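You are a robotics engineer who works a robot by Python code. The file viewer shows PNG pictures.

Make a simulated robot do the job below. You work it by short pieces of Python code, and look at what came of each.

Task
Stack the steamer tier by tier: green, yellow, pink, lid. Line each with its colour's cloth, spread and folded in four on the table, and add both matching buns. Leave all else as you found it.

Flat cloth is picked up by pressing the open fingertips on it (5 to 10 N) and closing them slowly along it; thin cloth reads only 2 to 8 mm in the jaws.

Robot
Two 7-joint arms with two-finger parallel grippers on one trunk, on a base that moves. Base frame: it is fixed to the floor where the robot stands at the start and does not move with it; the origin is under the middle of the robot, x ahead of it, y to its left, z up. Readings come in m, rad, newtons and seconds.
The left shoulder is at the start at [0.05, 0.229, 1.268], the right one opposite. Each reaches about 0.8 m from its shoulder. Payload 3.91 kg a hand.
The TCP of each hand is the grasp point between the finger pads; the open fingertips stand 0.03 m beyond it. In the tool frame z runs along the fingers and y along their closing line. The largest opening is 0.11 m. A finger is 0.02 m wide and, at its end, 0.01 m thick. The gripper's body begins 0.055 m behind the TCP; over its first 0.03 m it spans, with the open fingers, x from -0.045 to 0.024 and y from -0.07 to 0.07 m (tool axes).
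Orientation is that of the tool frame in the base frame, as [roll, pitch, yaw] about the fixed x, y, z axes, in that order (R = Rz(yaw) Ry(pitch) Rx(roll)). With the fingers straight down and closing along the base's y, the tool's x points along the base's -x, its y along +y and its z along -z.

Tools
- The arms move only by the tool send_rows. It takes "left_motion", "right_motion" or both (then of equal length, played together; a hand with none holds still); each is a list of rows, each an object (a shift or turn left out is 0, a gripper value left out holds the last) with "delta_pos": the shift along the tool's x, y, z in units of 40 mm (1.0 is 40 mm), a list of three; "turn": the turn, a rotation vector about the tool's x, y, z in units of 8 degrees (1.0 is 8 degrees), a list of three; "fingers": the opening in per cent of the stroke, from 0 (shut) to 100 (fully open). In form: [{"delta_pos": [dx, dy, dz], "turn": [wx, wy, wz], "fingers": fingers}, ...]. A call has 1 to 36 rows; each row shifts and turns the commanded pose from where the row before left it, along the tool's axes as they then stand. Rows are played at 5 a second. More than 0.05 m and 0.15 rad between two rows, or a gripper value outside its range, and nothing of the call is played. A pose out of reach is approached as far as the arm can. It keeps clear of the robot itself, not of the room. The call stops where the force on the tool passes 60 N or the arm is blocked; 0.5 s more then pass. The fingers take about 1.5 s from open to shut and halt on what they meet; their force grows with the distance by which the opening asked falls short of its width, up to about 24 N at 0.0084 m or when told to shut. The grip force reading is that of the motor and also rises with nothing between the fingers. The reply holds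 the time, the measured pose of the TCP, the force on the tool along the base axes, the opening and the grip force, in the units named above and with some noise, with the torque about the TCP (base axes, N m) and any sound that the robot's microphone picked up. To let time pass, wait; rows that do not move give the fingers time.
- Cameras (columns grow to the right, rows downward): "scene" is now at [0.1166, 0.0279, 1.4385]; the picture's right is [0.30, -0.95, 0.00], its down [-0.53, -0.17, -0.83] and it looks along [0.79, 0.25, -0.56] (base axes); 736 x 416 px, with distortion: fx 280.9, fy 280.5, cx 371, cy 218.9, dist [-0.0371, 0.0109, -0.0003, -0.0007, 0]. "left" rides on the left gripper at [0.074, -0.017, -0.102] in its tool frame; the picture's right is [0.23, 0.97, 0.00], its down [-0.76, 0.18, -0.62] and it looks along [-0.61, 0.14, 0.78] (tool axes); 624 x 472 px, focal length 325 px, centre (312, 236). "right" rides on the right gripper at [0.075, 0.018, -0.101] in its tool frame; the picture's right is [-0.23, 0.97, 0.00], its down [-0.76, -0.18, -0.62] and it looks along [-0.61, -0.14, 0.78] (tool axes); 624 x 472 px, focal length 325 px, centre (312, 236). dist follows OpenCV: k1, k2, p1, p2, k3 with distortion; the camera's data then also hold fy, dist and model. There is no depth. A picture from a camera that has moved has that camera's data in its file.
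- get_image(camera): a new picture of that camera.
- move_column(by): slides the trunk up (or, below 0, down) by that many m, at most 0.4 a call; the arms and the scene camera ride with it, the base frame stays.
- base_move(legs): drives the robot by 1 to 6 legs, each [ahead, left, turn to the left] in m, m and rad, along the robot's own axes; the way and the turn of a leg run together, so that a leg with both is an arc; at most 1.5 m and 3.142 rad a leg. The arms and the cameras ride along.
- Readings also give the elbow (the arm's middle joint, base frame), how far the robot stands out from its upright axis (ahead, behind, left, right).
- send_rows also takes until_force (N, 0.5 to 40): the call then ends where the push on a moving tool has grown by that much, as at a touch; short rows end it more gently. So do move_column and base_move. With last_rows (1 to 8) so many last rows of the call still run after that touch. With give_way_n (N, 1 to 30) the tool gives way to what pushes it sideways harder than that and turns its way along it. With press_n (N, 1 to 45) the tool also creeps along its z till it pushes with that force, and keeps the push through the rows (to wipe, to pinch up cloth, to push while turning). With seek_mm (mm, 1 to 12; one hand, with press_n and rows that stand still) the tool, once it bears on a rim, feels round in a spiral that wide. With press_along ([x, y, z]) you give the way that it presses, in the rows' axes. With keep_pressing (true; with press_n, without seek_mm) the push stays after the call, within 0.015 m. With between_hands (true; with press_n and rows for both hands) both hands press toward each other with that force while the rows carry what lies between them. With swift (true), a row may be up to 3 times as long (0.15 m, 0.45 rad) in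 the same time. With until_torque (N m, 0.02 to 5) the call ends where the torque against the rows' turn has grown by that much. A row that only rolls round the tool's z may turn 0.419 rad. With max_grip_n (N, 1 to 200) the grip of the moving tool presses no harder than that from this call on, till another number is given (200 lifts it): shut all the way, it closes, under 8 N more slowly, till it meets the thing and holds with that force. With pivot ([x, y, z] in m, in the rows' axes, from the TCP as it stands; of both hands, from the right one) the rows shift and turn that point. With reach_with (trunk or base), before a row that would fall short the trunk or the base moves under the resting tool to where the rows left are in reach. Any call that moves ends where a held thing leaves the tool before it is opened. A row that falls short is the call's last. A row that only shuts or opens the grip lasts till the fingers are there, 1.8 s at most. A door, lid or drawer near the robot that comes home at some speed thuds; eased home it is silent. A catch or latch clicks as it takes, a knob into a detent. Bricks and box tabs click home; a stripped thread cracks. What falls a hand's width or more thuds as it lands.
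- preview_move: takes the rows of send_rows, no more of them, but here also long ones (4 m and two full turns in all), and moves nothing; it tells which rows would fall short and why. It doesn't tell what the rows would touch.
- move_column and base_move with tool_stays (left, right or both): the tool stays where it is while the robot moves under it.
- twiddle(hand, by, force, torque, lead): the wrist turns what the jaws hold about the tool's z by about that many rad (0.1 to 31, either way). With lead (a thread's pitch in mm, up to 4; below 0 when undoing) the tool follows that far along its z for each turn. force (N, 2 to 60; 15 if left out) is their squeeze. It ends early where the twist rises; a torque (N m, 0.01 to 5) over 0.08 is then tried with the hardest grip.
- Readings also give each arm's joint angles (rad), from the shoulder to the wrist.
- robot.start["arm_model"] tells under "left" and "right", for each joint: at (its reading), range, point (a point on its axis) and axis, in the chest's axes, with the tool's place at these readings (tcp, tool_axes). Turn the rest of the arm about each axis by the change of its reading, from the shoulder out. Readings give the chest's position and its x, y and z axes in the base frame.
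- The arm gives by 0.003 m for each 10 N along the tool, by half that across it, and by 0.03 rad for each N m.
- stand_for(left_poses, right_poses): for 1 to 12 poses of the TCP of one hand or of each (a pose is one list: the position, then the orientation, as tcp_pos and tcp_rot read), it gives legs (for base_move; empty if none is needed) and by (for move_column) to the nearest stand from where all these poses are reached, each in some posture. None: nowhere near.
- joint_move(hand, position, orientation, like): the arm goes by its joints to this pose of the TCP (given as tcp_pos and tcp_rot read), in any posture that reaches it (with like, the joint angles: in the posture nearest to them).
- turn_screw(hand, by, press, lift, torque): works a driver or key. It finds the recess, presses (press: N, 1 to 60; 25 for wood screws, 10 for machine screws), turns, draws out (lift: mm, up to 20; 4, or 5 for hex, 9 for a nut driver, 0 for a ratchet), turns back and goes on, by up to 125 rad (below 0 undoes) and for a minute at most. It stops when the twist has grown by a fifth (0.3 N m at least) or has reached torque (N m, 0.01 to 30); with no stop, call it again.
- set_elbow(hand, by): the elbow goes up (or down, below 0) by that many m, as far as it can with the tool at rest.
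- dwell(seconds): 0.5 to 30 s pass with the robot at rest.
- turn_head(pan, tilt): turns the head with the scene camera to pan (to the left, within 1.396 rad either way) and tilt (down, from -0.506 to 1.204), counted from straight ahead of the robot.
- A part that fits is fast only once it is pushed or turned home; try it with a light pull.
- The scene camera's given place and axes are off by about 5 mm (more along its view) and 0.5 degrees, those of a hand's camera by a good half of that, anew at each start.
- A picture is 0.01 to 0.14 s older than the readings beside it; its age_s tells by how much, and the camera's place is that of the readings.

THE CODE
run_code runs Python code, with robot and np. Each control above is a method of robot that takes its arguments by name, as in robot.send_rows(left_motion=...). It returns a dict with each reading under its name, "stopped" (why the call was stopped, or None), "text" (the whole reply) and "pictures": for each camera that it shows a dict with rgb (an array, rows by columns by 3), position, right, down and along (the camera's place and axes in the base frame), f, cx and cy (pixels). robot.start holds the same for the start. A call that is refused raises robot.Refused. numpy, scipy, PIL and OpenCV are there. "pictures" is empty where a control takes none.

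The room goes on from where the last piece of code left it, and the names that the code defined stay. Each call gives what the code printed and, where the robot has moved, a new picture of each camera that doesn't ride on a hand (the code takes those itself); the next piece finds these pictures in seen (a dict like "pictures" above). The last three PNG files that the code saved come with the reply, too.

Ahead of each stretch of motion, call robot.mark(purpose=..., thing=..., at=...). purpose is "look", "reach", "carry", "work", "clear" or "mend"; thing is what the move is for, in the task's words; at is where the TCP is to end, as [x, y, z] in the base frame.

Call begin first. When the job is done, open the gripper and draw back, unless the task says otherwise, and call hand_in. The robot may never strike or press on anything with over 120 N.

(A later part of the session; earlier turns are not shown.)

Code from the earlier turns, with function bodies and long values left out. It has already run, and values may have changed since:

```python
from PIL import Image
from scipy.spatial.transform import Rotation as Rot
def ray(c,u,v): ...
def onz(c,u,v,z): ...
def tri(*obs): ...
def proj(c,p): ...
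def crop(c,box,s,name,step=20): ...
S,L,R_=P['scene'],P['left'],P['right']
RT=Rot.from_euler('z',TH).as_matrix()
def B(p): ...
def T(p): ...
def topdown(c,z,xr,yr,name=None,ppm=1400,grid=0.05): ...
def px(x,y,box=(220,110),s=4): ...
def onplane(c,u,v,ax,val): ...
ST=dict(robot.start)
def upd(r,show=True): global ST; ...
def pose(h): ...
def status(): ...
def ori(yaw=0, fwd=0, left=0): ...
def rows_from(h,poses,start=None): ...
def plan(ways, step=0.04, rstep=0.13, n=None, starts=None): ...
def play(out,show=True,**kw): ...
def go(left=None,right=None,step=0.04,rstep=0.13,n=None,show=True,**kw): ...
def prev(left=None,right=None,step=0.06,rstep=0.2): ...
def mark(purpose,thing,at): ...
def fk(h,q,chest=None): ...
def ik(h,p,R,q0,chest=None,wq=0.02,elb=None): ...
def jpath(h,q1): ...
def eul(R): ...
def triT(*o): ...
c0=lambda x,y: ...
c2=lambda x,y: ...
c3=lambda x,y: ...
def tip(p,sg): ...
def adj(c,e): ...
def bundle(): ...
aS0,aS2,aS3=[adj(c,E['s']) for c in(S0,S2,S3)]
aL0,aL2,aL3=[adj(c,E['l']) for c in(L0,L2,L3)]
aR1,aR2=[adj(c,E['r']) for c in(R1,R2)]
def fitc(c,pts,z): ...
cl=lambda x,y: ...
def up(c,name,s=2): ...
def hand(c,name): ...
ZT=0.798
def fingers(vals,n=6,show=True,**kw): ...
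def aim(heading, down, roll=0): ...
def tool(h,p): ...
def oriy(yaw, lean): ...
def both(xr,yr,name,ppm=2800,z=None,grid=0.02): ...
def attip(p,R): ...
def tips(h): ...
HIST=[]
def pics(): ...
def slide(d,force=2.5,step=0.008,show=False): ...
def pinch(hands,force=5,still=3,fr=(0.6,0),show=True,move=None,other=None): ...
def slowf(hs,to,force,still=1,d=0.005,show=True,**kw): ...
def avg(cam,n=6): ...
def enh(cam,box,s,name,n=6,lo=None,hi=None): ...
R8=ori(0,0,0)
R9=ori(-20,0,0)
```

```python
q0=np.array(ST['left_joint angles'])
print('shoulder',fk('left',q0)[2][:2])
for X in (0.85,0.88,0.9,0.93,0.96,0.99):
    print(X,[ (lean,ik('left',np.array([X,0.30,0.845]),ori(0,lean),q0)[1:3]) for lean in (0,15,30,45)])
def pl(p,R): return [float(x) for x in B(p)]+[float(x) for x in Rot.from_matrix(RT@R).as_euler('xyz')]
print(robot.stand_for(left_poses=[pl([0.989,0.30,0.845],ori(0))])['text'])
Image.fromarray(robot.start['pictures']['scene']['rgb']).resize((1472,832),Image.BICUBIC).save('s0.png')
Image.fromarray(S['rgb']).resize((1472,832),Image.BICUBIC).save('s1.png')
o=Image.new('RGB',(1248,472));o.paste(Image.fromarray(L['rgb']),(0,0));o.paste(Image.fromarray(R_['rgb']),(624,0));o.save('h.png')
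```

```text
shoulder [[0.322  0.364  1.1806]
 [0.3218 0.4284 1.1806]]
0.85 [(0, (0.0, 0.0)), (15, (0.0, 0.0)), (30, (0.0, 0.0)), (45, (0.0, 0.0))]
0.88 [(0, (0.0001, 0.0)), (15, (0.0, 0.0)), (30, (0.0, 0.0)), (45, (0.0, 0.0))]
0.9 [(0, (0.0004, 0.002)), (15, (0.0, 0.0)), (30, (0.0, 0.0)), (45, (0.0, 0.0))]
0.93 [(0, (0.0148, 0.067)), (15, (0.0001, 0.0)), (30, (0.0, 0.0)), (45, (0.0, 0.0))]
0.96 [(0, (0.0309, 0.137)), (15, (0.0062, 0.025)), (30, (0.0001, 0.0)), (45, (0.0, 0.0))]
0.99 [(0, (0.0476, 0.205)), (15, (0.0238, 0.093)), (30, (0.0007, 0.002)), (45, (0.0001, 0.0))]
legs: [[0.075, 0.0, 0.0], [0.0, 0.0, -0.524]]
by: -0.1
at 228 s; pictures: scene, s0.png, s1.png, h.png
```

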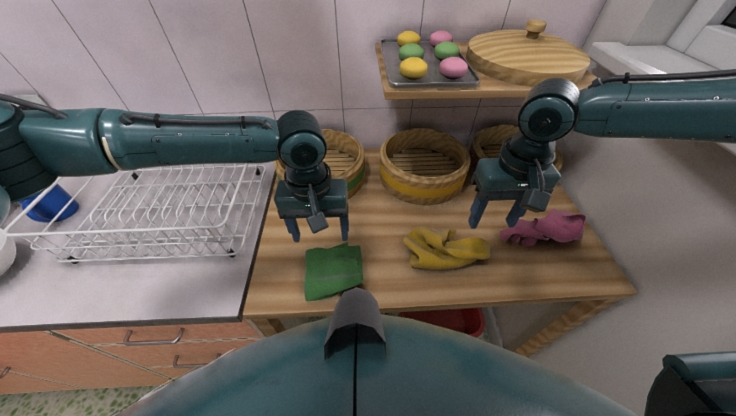

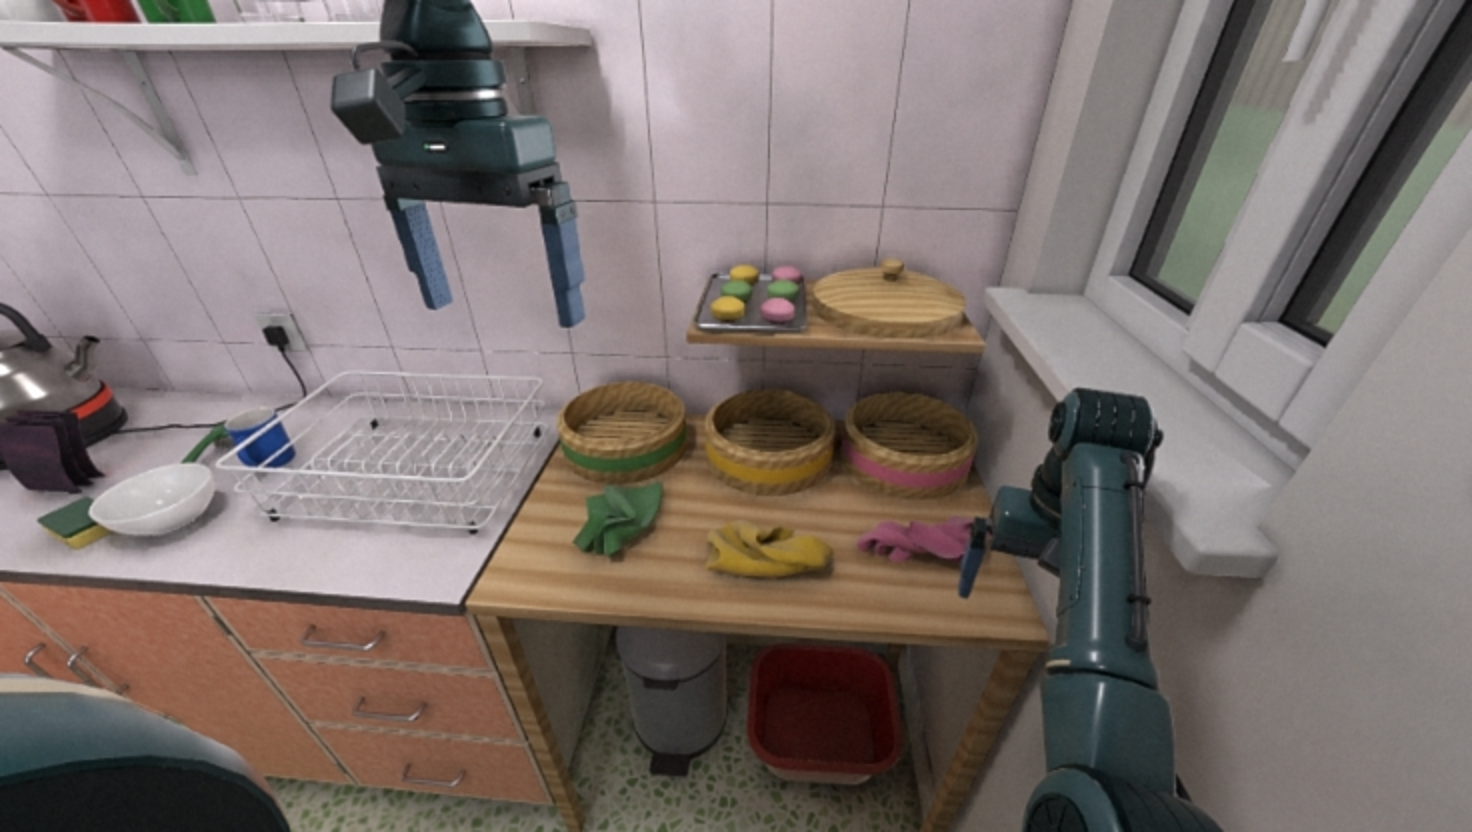

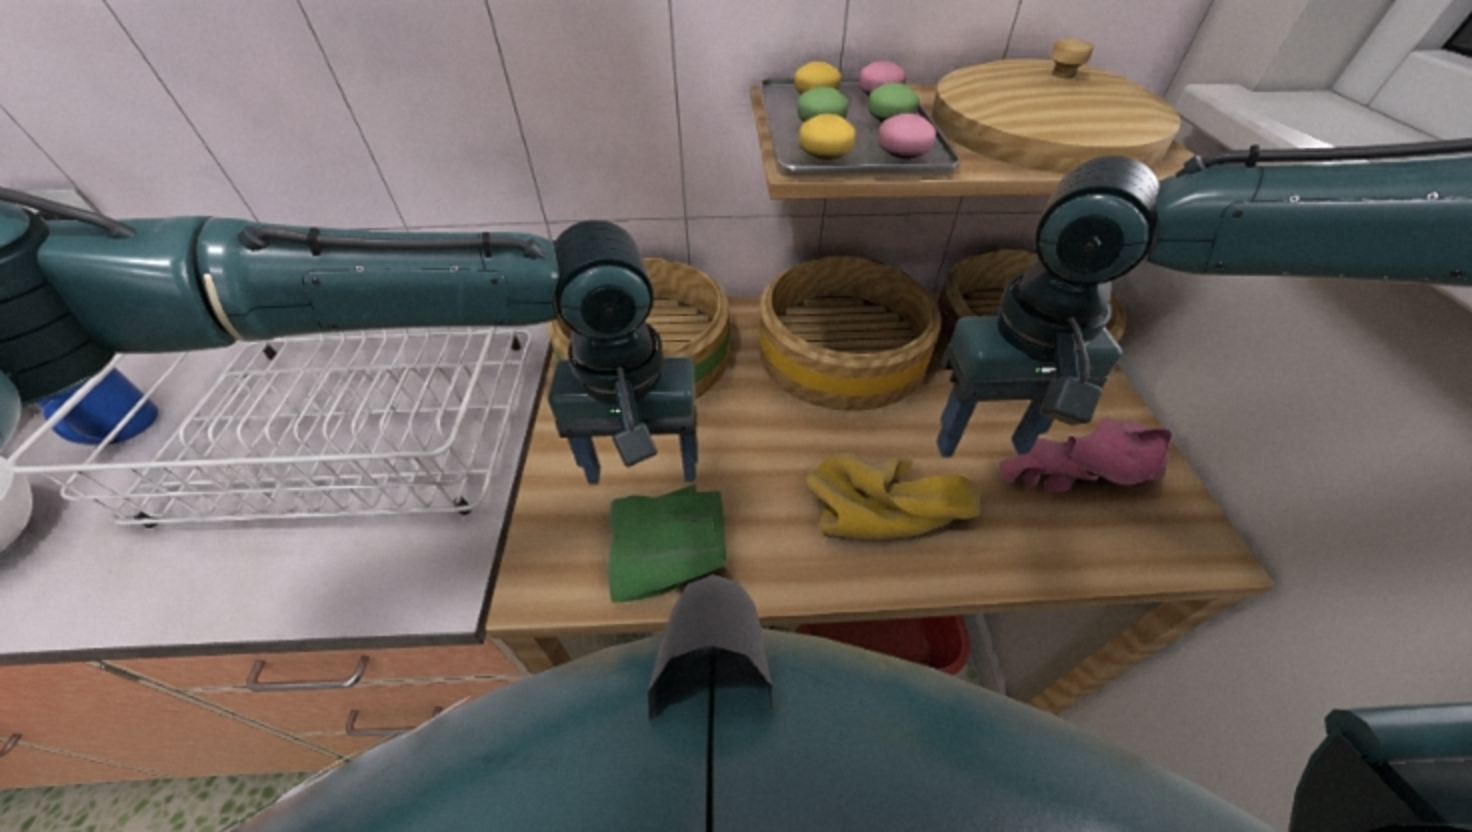

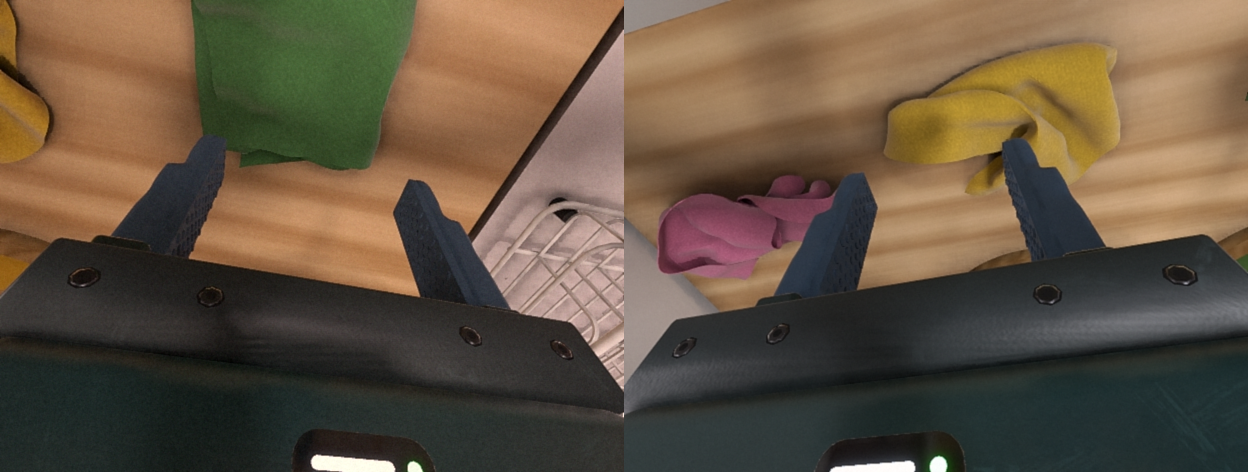

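```python
print({k:robot.start[k] for k in ('stands out','chest position','left_tcp_pos','right_tcp_pos','trunk travel left (down, up)')})
print(list(robot.start['pictures'].keys()))
names=[k for k,v in globals().items() if isinstance(v,dict) and 'rgb' in v and 'position' in v]
print(names)
o=Image.new('RGB',(1872,944))
cs=[robot.start['pictures'].get('left'),robot.start['pictures'].get('right'),aL0,aL2,aR1,aR2]
for i,c in enumerate(cs):
    if c: o.paste(Image.fromarray(c['rgb']),((i%3)*624,(i//3)*472))
o.save('h.png')
crop(S,(370,10,500,110),10,'b.png',10)
crop(aS0,(330,120,500,180),8,'b0.png',10)
print(T(aS0['position']),T(aS2['position']),T(aS3['position']),T(S['position']))
```

```text
{'stands out': [0.6, 0.3, 0.51, 0.3], 'chest position': [0.0001, 0.0, 1.2682], 'left_tcp_pos': [0.4415, 0.3197, 1.3056], 'right_tcp_pos': [0.5593, -0.1412, 0.9987], 'trunk travel left (down, up)': [-0.488, 0.015]}
['scene', 'right', 'left']
['S', 'L', 'R_', 'S0', 'L0', 'R0', 'L1', 'L2', 'S2', 'L3', 'S3', 'aS0', 'aS2', 'aS3', 'aL0', 'aL2', 'aL3', 'aR1', 'aR2']
[0.1122 0.0001 1.4389] [0.2205 0.195  1.4184] [0.3406 0.1954 1.4178] [0.3748 0.1954 1.3304]
at 228 s; pictures: h.png, b.png, b0.png
```

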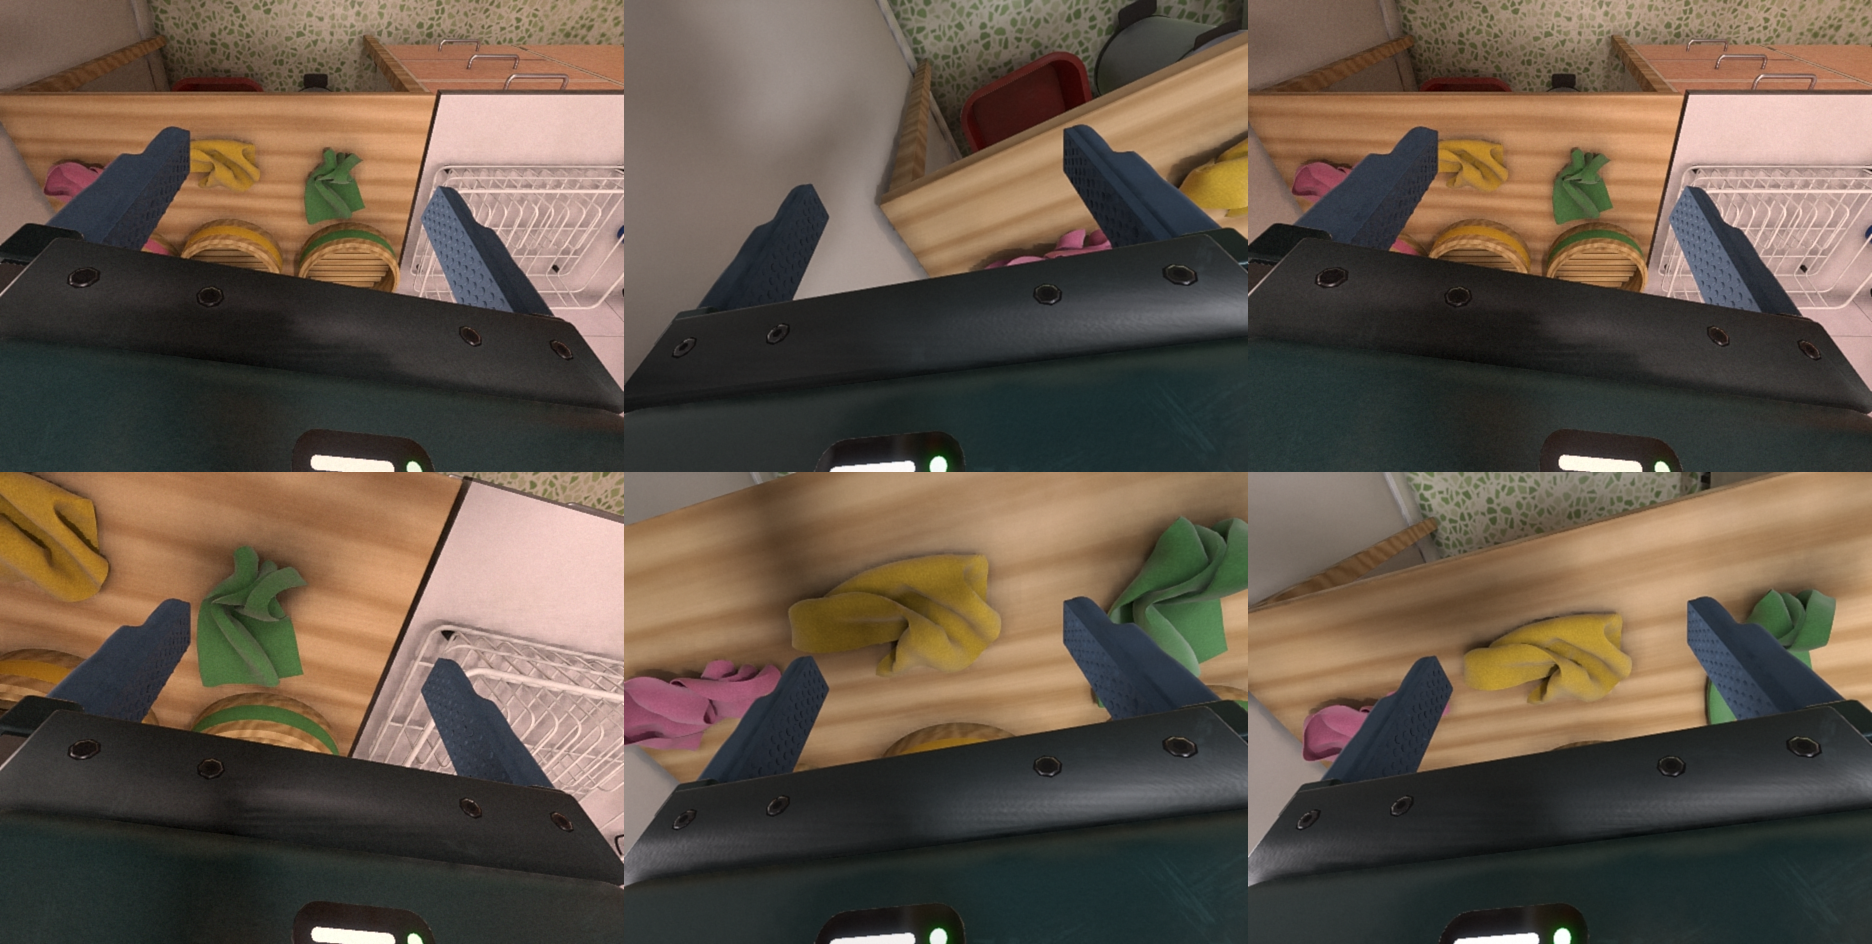

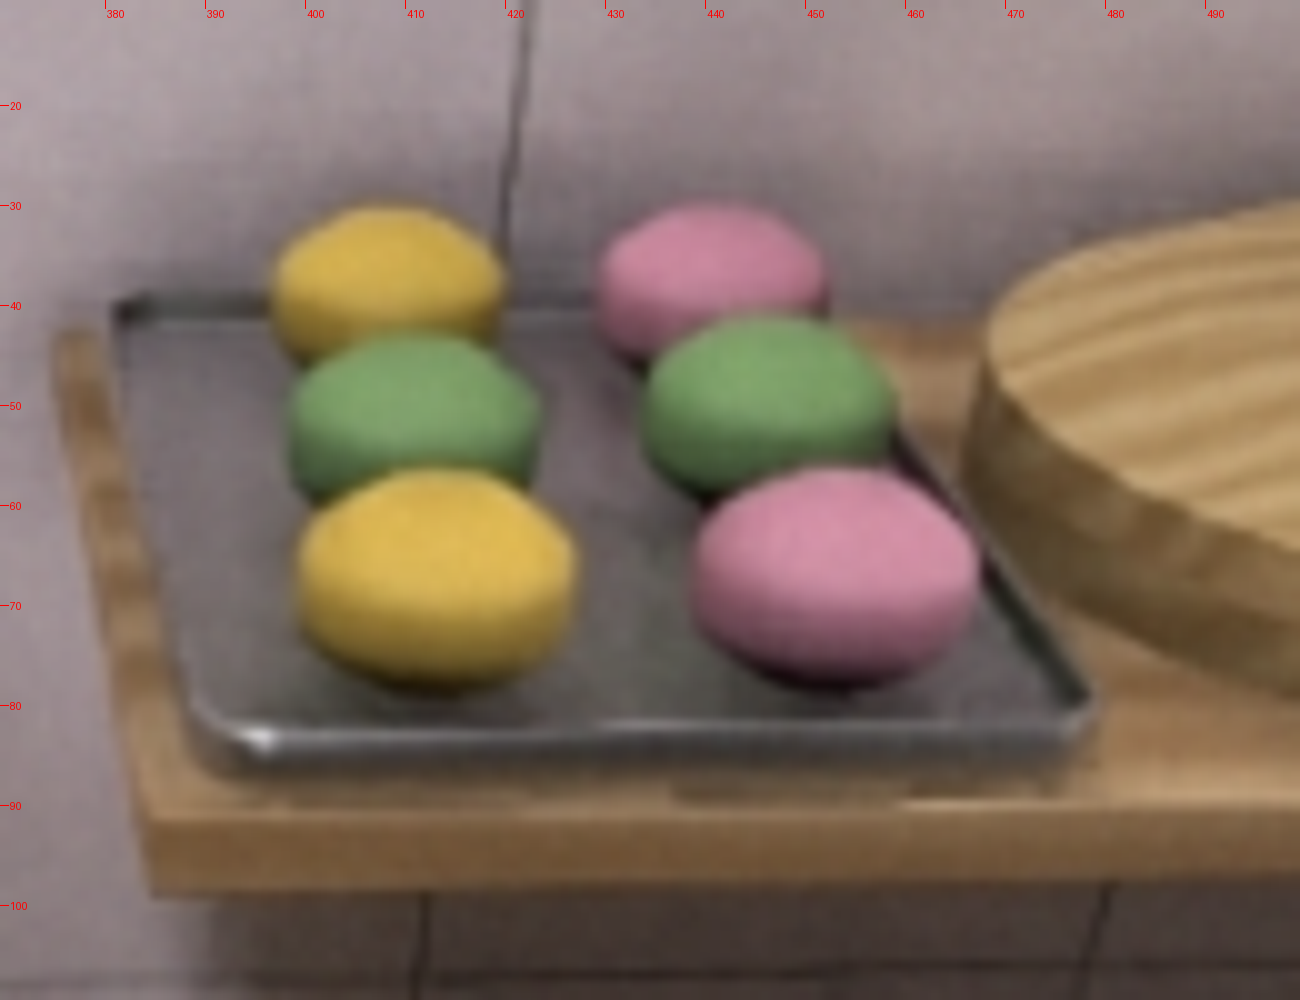

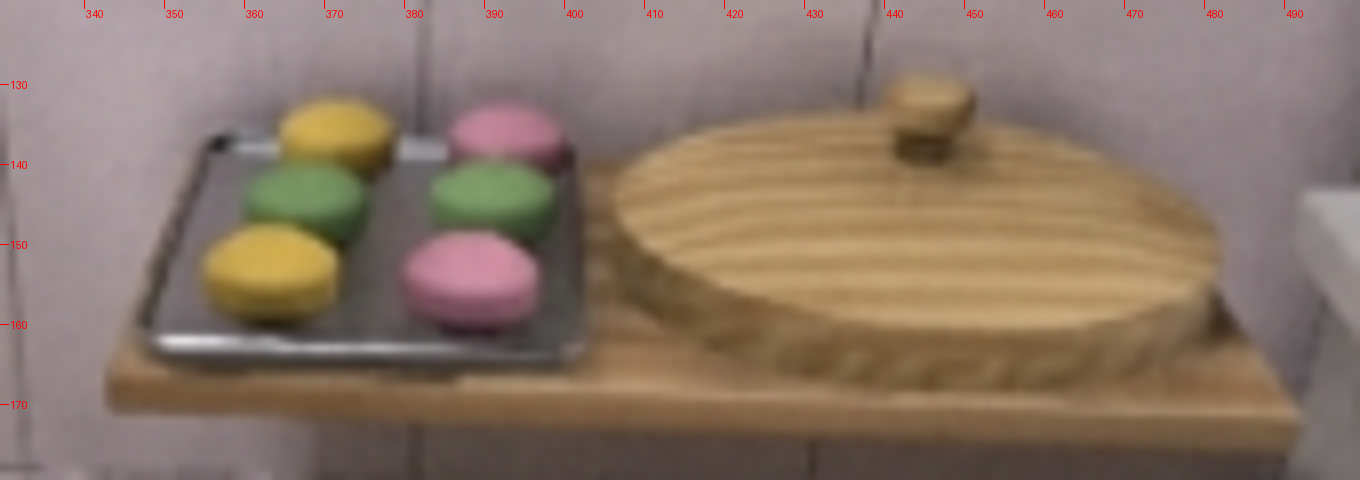

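```python
b1={'yf':(407.8,39),'pf':(440.3,38.5),'gl':(410.4,52),'gr':(446,50.5),'yn':(412.7,66.8),'pn':(452.5,66.8)}
b0={'yf':(371.2,137),'pf':(392.5,137.5),'gl':(367.3,145),'gr':(390.7,145),'yn':(362.8,153.2),'pn':(387.8,154.2)}
BUN={}
for k in b1:
    p,e=triT((S,*b1[k]),(aS0,*b0[k]));BUN[k]=p;print(k,p,e,T(onz(S,*b1[k],1.112)).round(4))
d=np.linalg.norm(B(BUN['yn'])-S['position']);print('width',np.linalg.norm(T(onz(S,398.7,66.8,1.112))-T(onz(S,426.7,66.8,1.112))))
for nm,uv,z in [('pedal',(334.5,387),0.02),('left leg foot',(286,416),0.0),('right leg foot',(463,416),0),('basin near',(412,392),0.0)]:
    print(nm,T(onz(aS0,*uv,z)).round(3))
print(T(onz(aL0,315,73,0.02)).round(3),T(onz(aL0,372,35,0.0)).round(3),T(onz(aL0,166,40,0)).round(3),T(onz(aL0,430,95,0.78)).round(3))
o=Image.new('RGB',(1872,1416))
for i,hh in enumerate(HIST[:9]):
    c=hh[2] if isinstance(hh,(tuple,list)) else hh
    o.paste(Image.fromarray(c['rgb']),((i%3)*624,(i//3)*472))
o.save('h.png');print(len(HIST))
```

```text
yf [1.0747 0.077  1.1198] [0.0001, 0.0001] [1.1008 0.0726 1.112 ]
pf [1.0776 0.0029 1.1193] [0.0002, 0.0002] [ 1.1023 -0.0038  1.112 ]
gl [0.993  0.0832 1.1204] [0.0003, 0.0003] [1.0186 0.0786 1.112 ]
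gr [1.0021 0.0075 1.1194] [0.0003, 0.0003] [1.0253 0.0006 1.112 ]
yn [0.9179 0.0899 1.121 ] [0.0002, 0.0002] [0.9406 0.0855 1.112 ]
pn [0.9193 0.0144 1.1196] [0.0003, 0.0003] [0.9384 0.0081 1.112 ]
width 0.054205196912605794
pedal [0.731 0.225 0.02 ]
left leg foot [0.597 0.423 0.   ]
right leg foot [ 0.66  -0.373  0.   ]
basin near [ 0.747 -0.146  0.   ]
[0.725 0.222 0.02 ] [0.599 0.433 0.   ] [ 0.617 -0.337  0.   ] [0.599 0.429 0.78 ]
33
at 228 s; pictures: h.png
```

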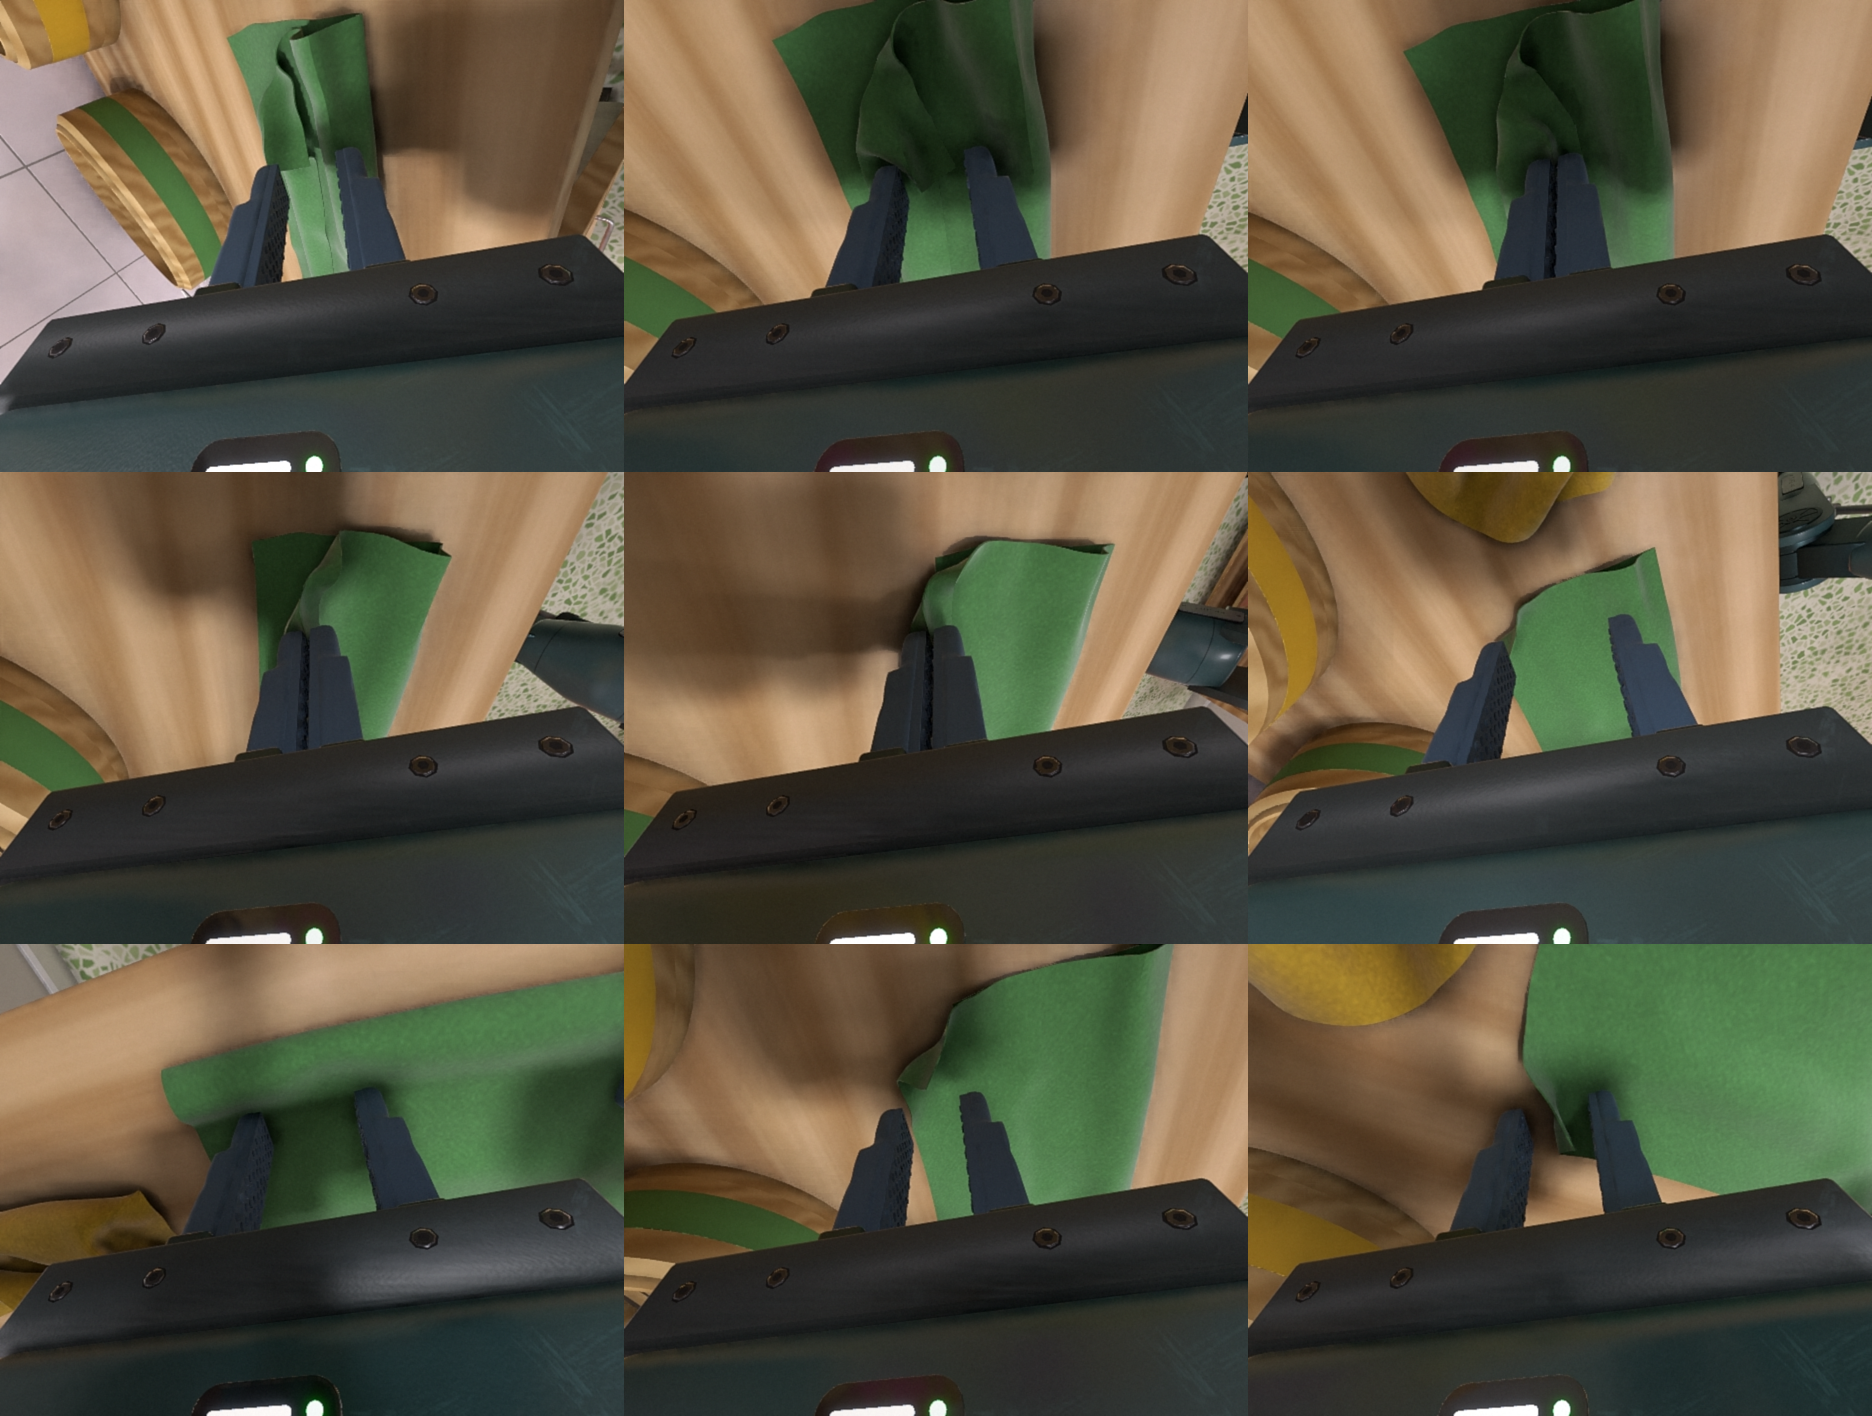

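```python
print(T(onz(L,376,140,0.812)),T(onz(L,396,60,0.812)),T(onz(L,415,0,0.812)),T(onz(S,304,275,0.81)))
mark('reach','green cloth',[0.677,0.303,0.832])
Rg=ori(-2,0,0)
go(left=[([0.68,0.303,0.875],Rg,0.04),([0.677,0.303,0.836],Rg,0.04)],step=0.03,show=False)
pics(); hand(L,'l0.png')
slowf(['left'],0.0,8,still=2,d=0.005)
pics(); hand(L,'l.png'); crop(S,(260,190,440,310),7,'s.png')
```

```text
[0.7078 0.3208 0.812 ] [0.6586 0.315  0.812 ] [0.6292 0.3137 0.812 ] [0.6697 0.3195 0.81  ]
["left joints allow a turn about the tool's z of: [4.363, -1.745]"]
t 233.5 stopped None base [0.2725 0.2001] -0.001 chest z 1.1804
  left [0.6781 0.3029 0.8303] z [ 0. -0. -1.] y [ 0.04  1.   -0.  ] open 0.0036 gf 24.5 F [-1.7  0.6  8.6] elb [0.594 0.57  1.13 ] q [ 1.41  0.53 -1.9   1.8   1.33 -1.21  1.3 ]
  right [ 0.6892 -0.0398  0.9702] z [ 0.  0. -1.] y [0. 1. 0.] open 0.0598 gf 0.1 F [-0.1 -0.3 -0.6] elb [ 0.512 -0.27   1.239] q [ 1.92  0.94 -2.07  1.98  1.68 -1.3   0.98]
[]
at 234 s; pictures: scene, l0.png, l.png, s.png
```

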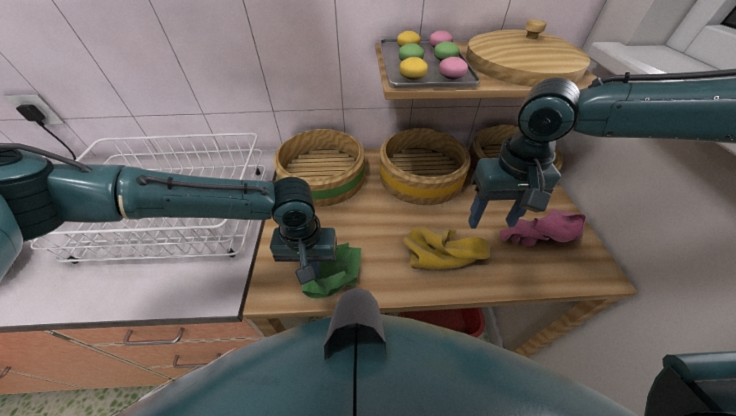

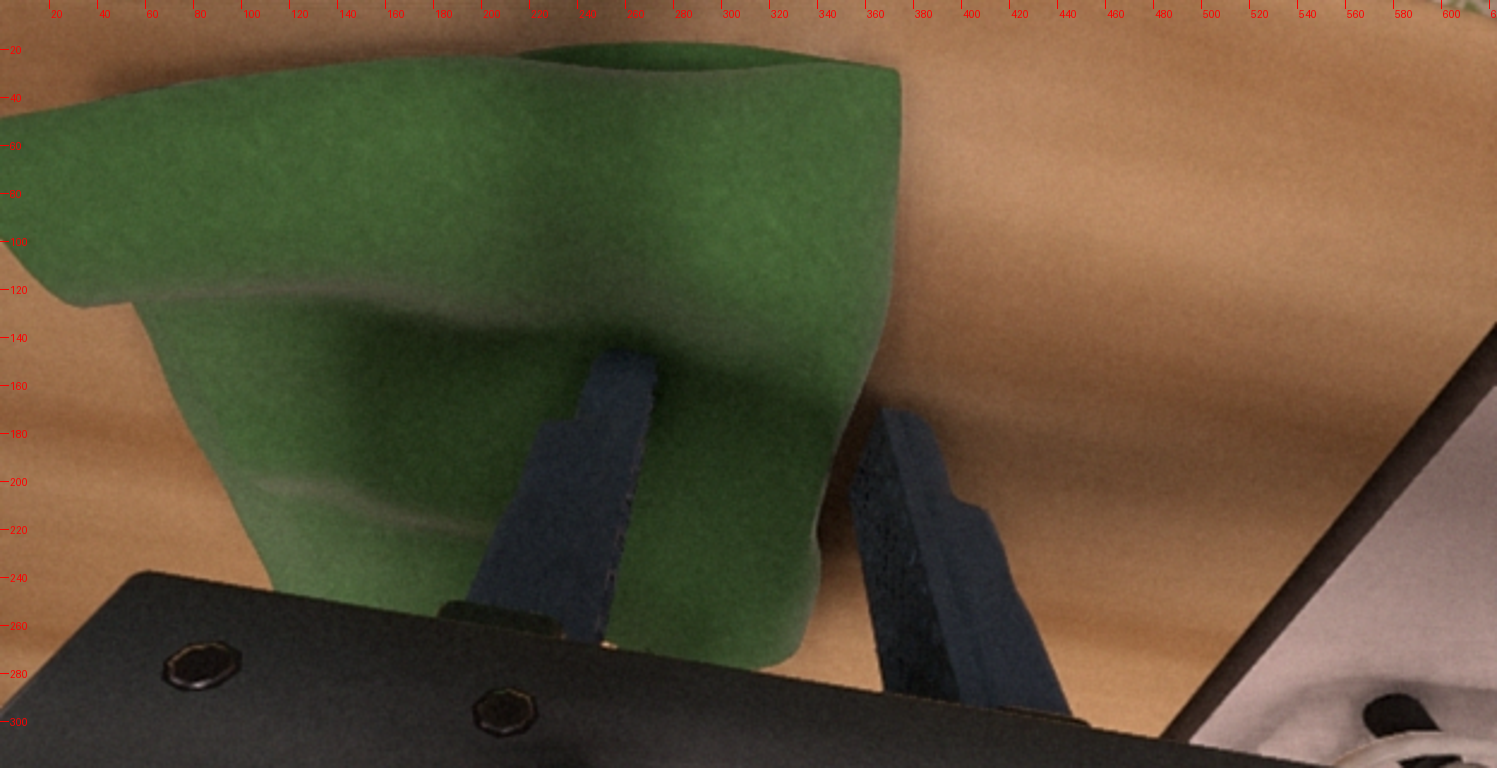

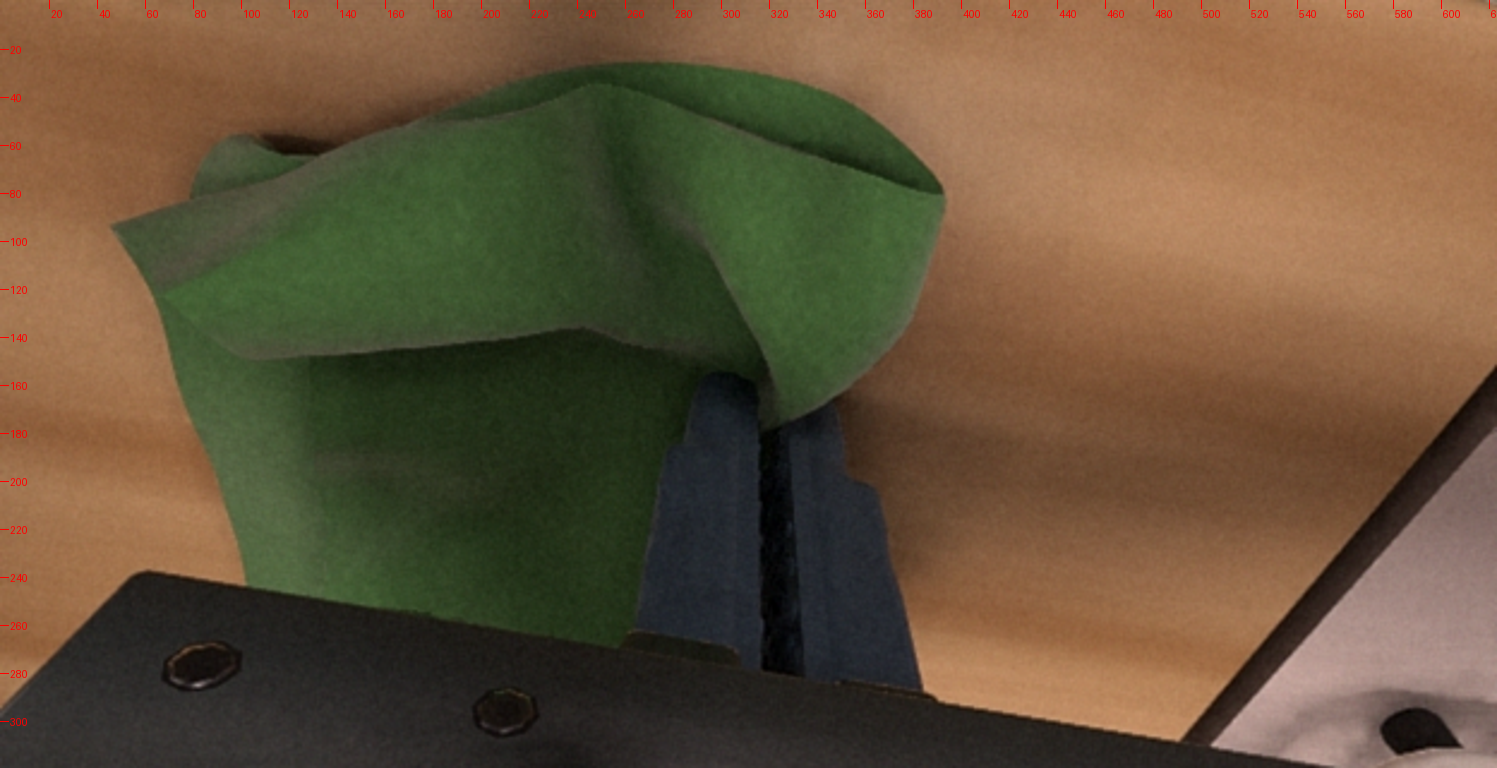

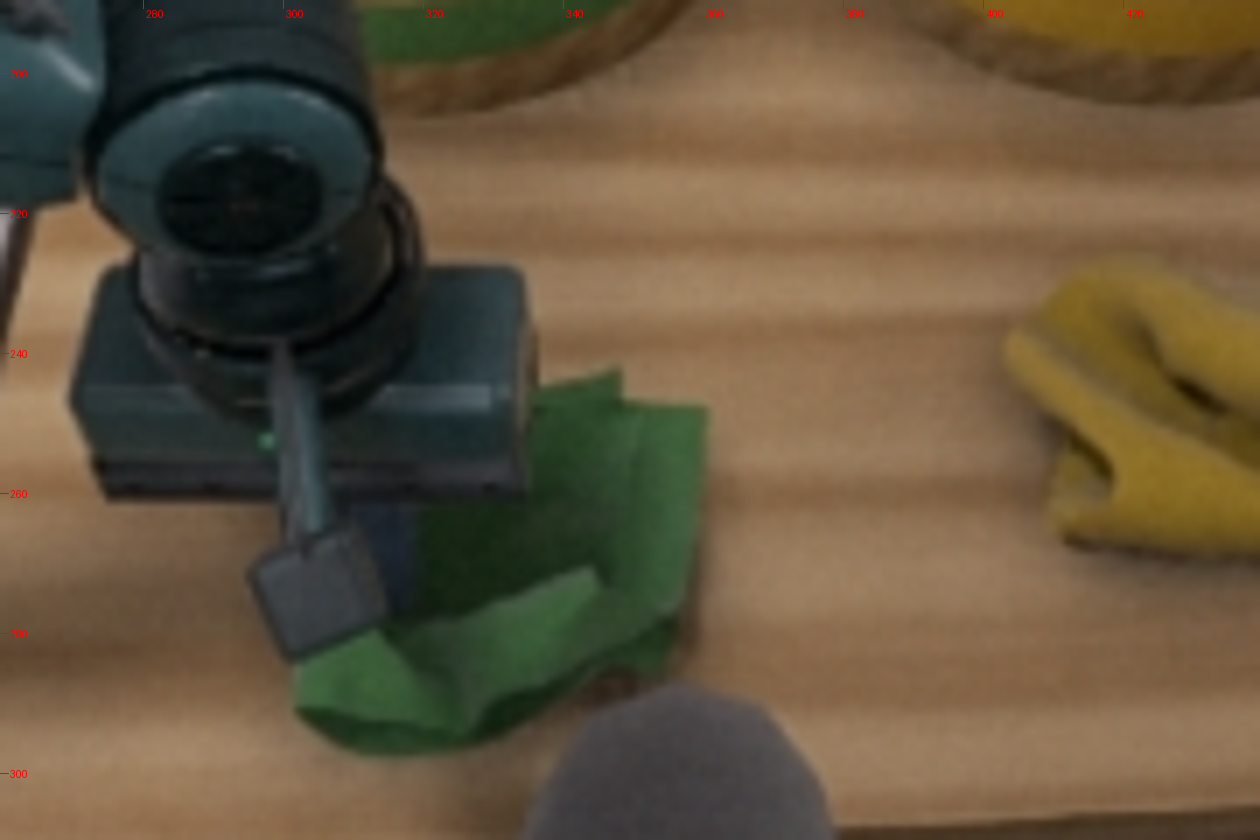

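```python
o=Image.new('RGB',(1800,1000))
for i,k in enumerate((3,4,5)):
    c=HIST[k][2];crop(c,(474,0,624,270),3.6,'tmp.png');o.paste(Image.open('tmp.png'),(i*600,0));print(T(c['position']))
o.save('h.png')
o=Image.new('RGB',(1872,1416))
for i,hh in enumerate(HIST[:9]):
    o.paste(Image.fromarray(hh[1]['rgb']),((i%3)*624,(i//3)*472))
o.save('h2.png')
```

```text
[0.7559 0.1031 0.9786]
[0.8207 0.1052 0.9381]
[0.7092 0.0728 1.0319]
at 234 s; pictures: tmp.png, h.png, h2.png
```

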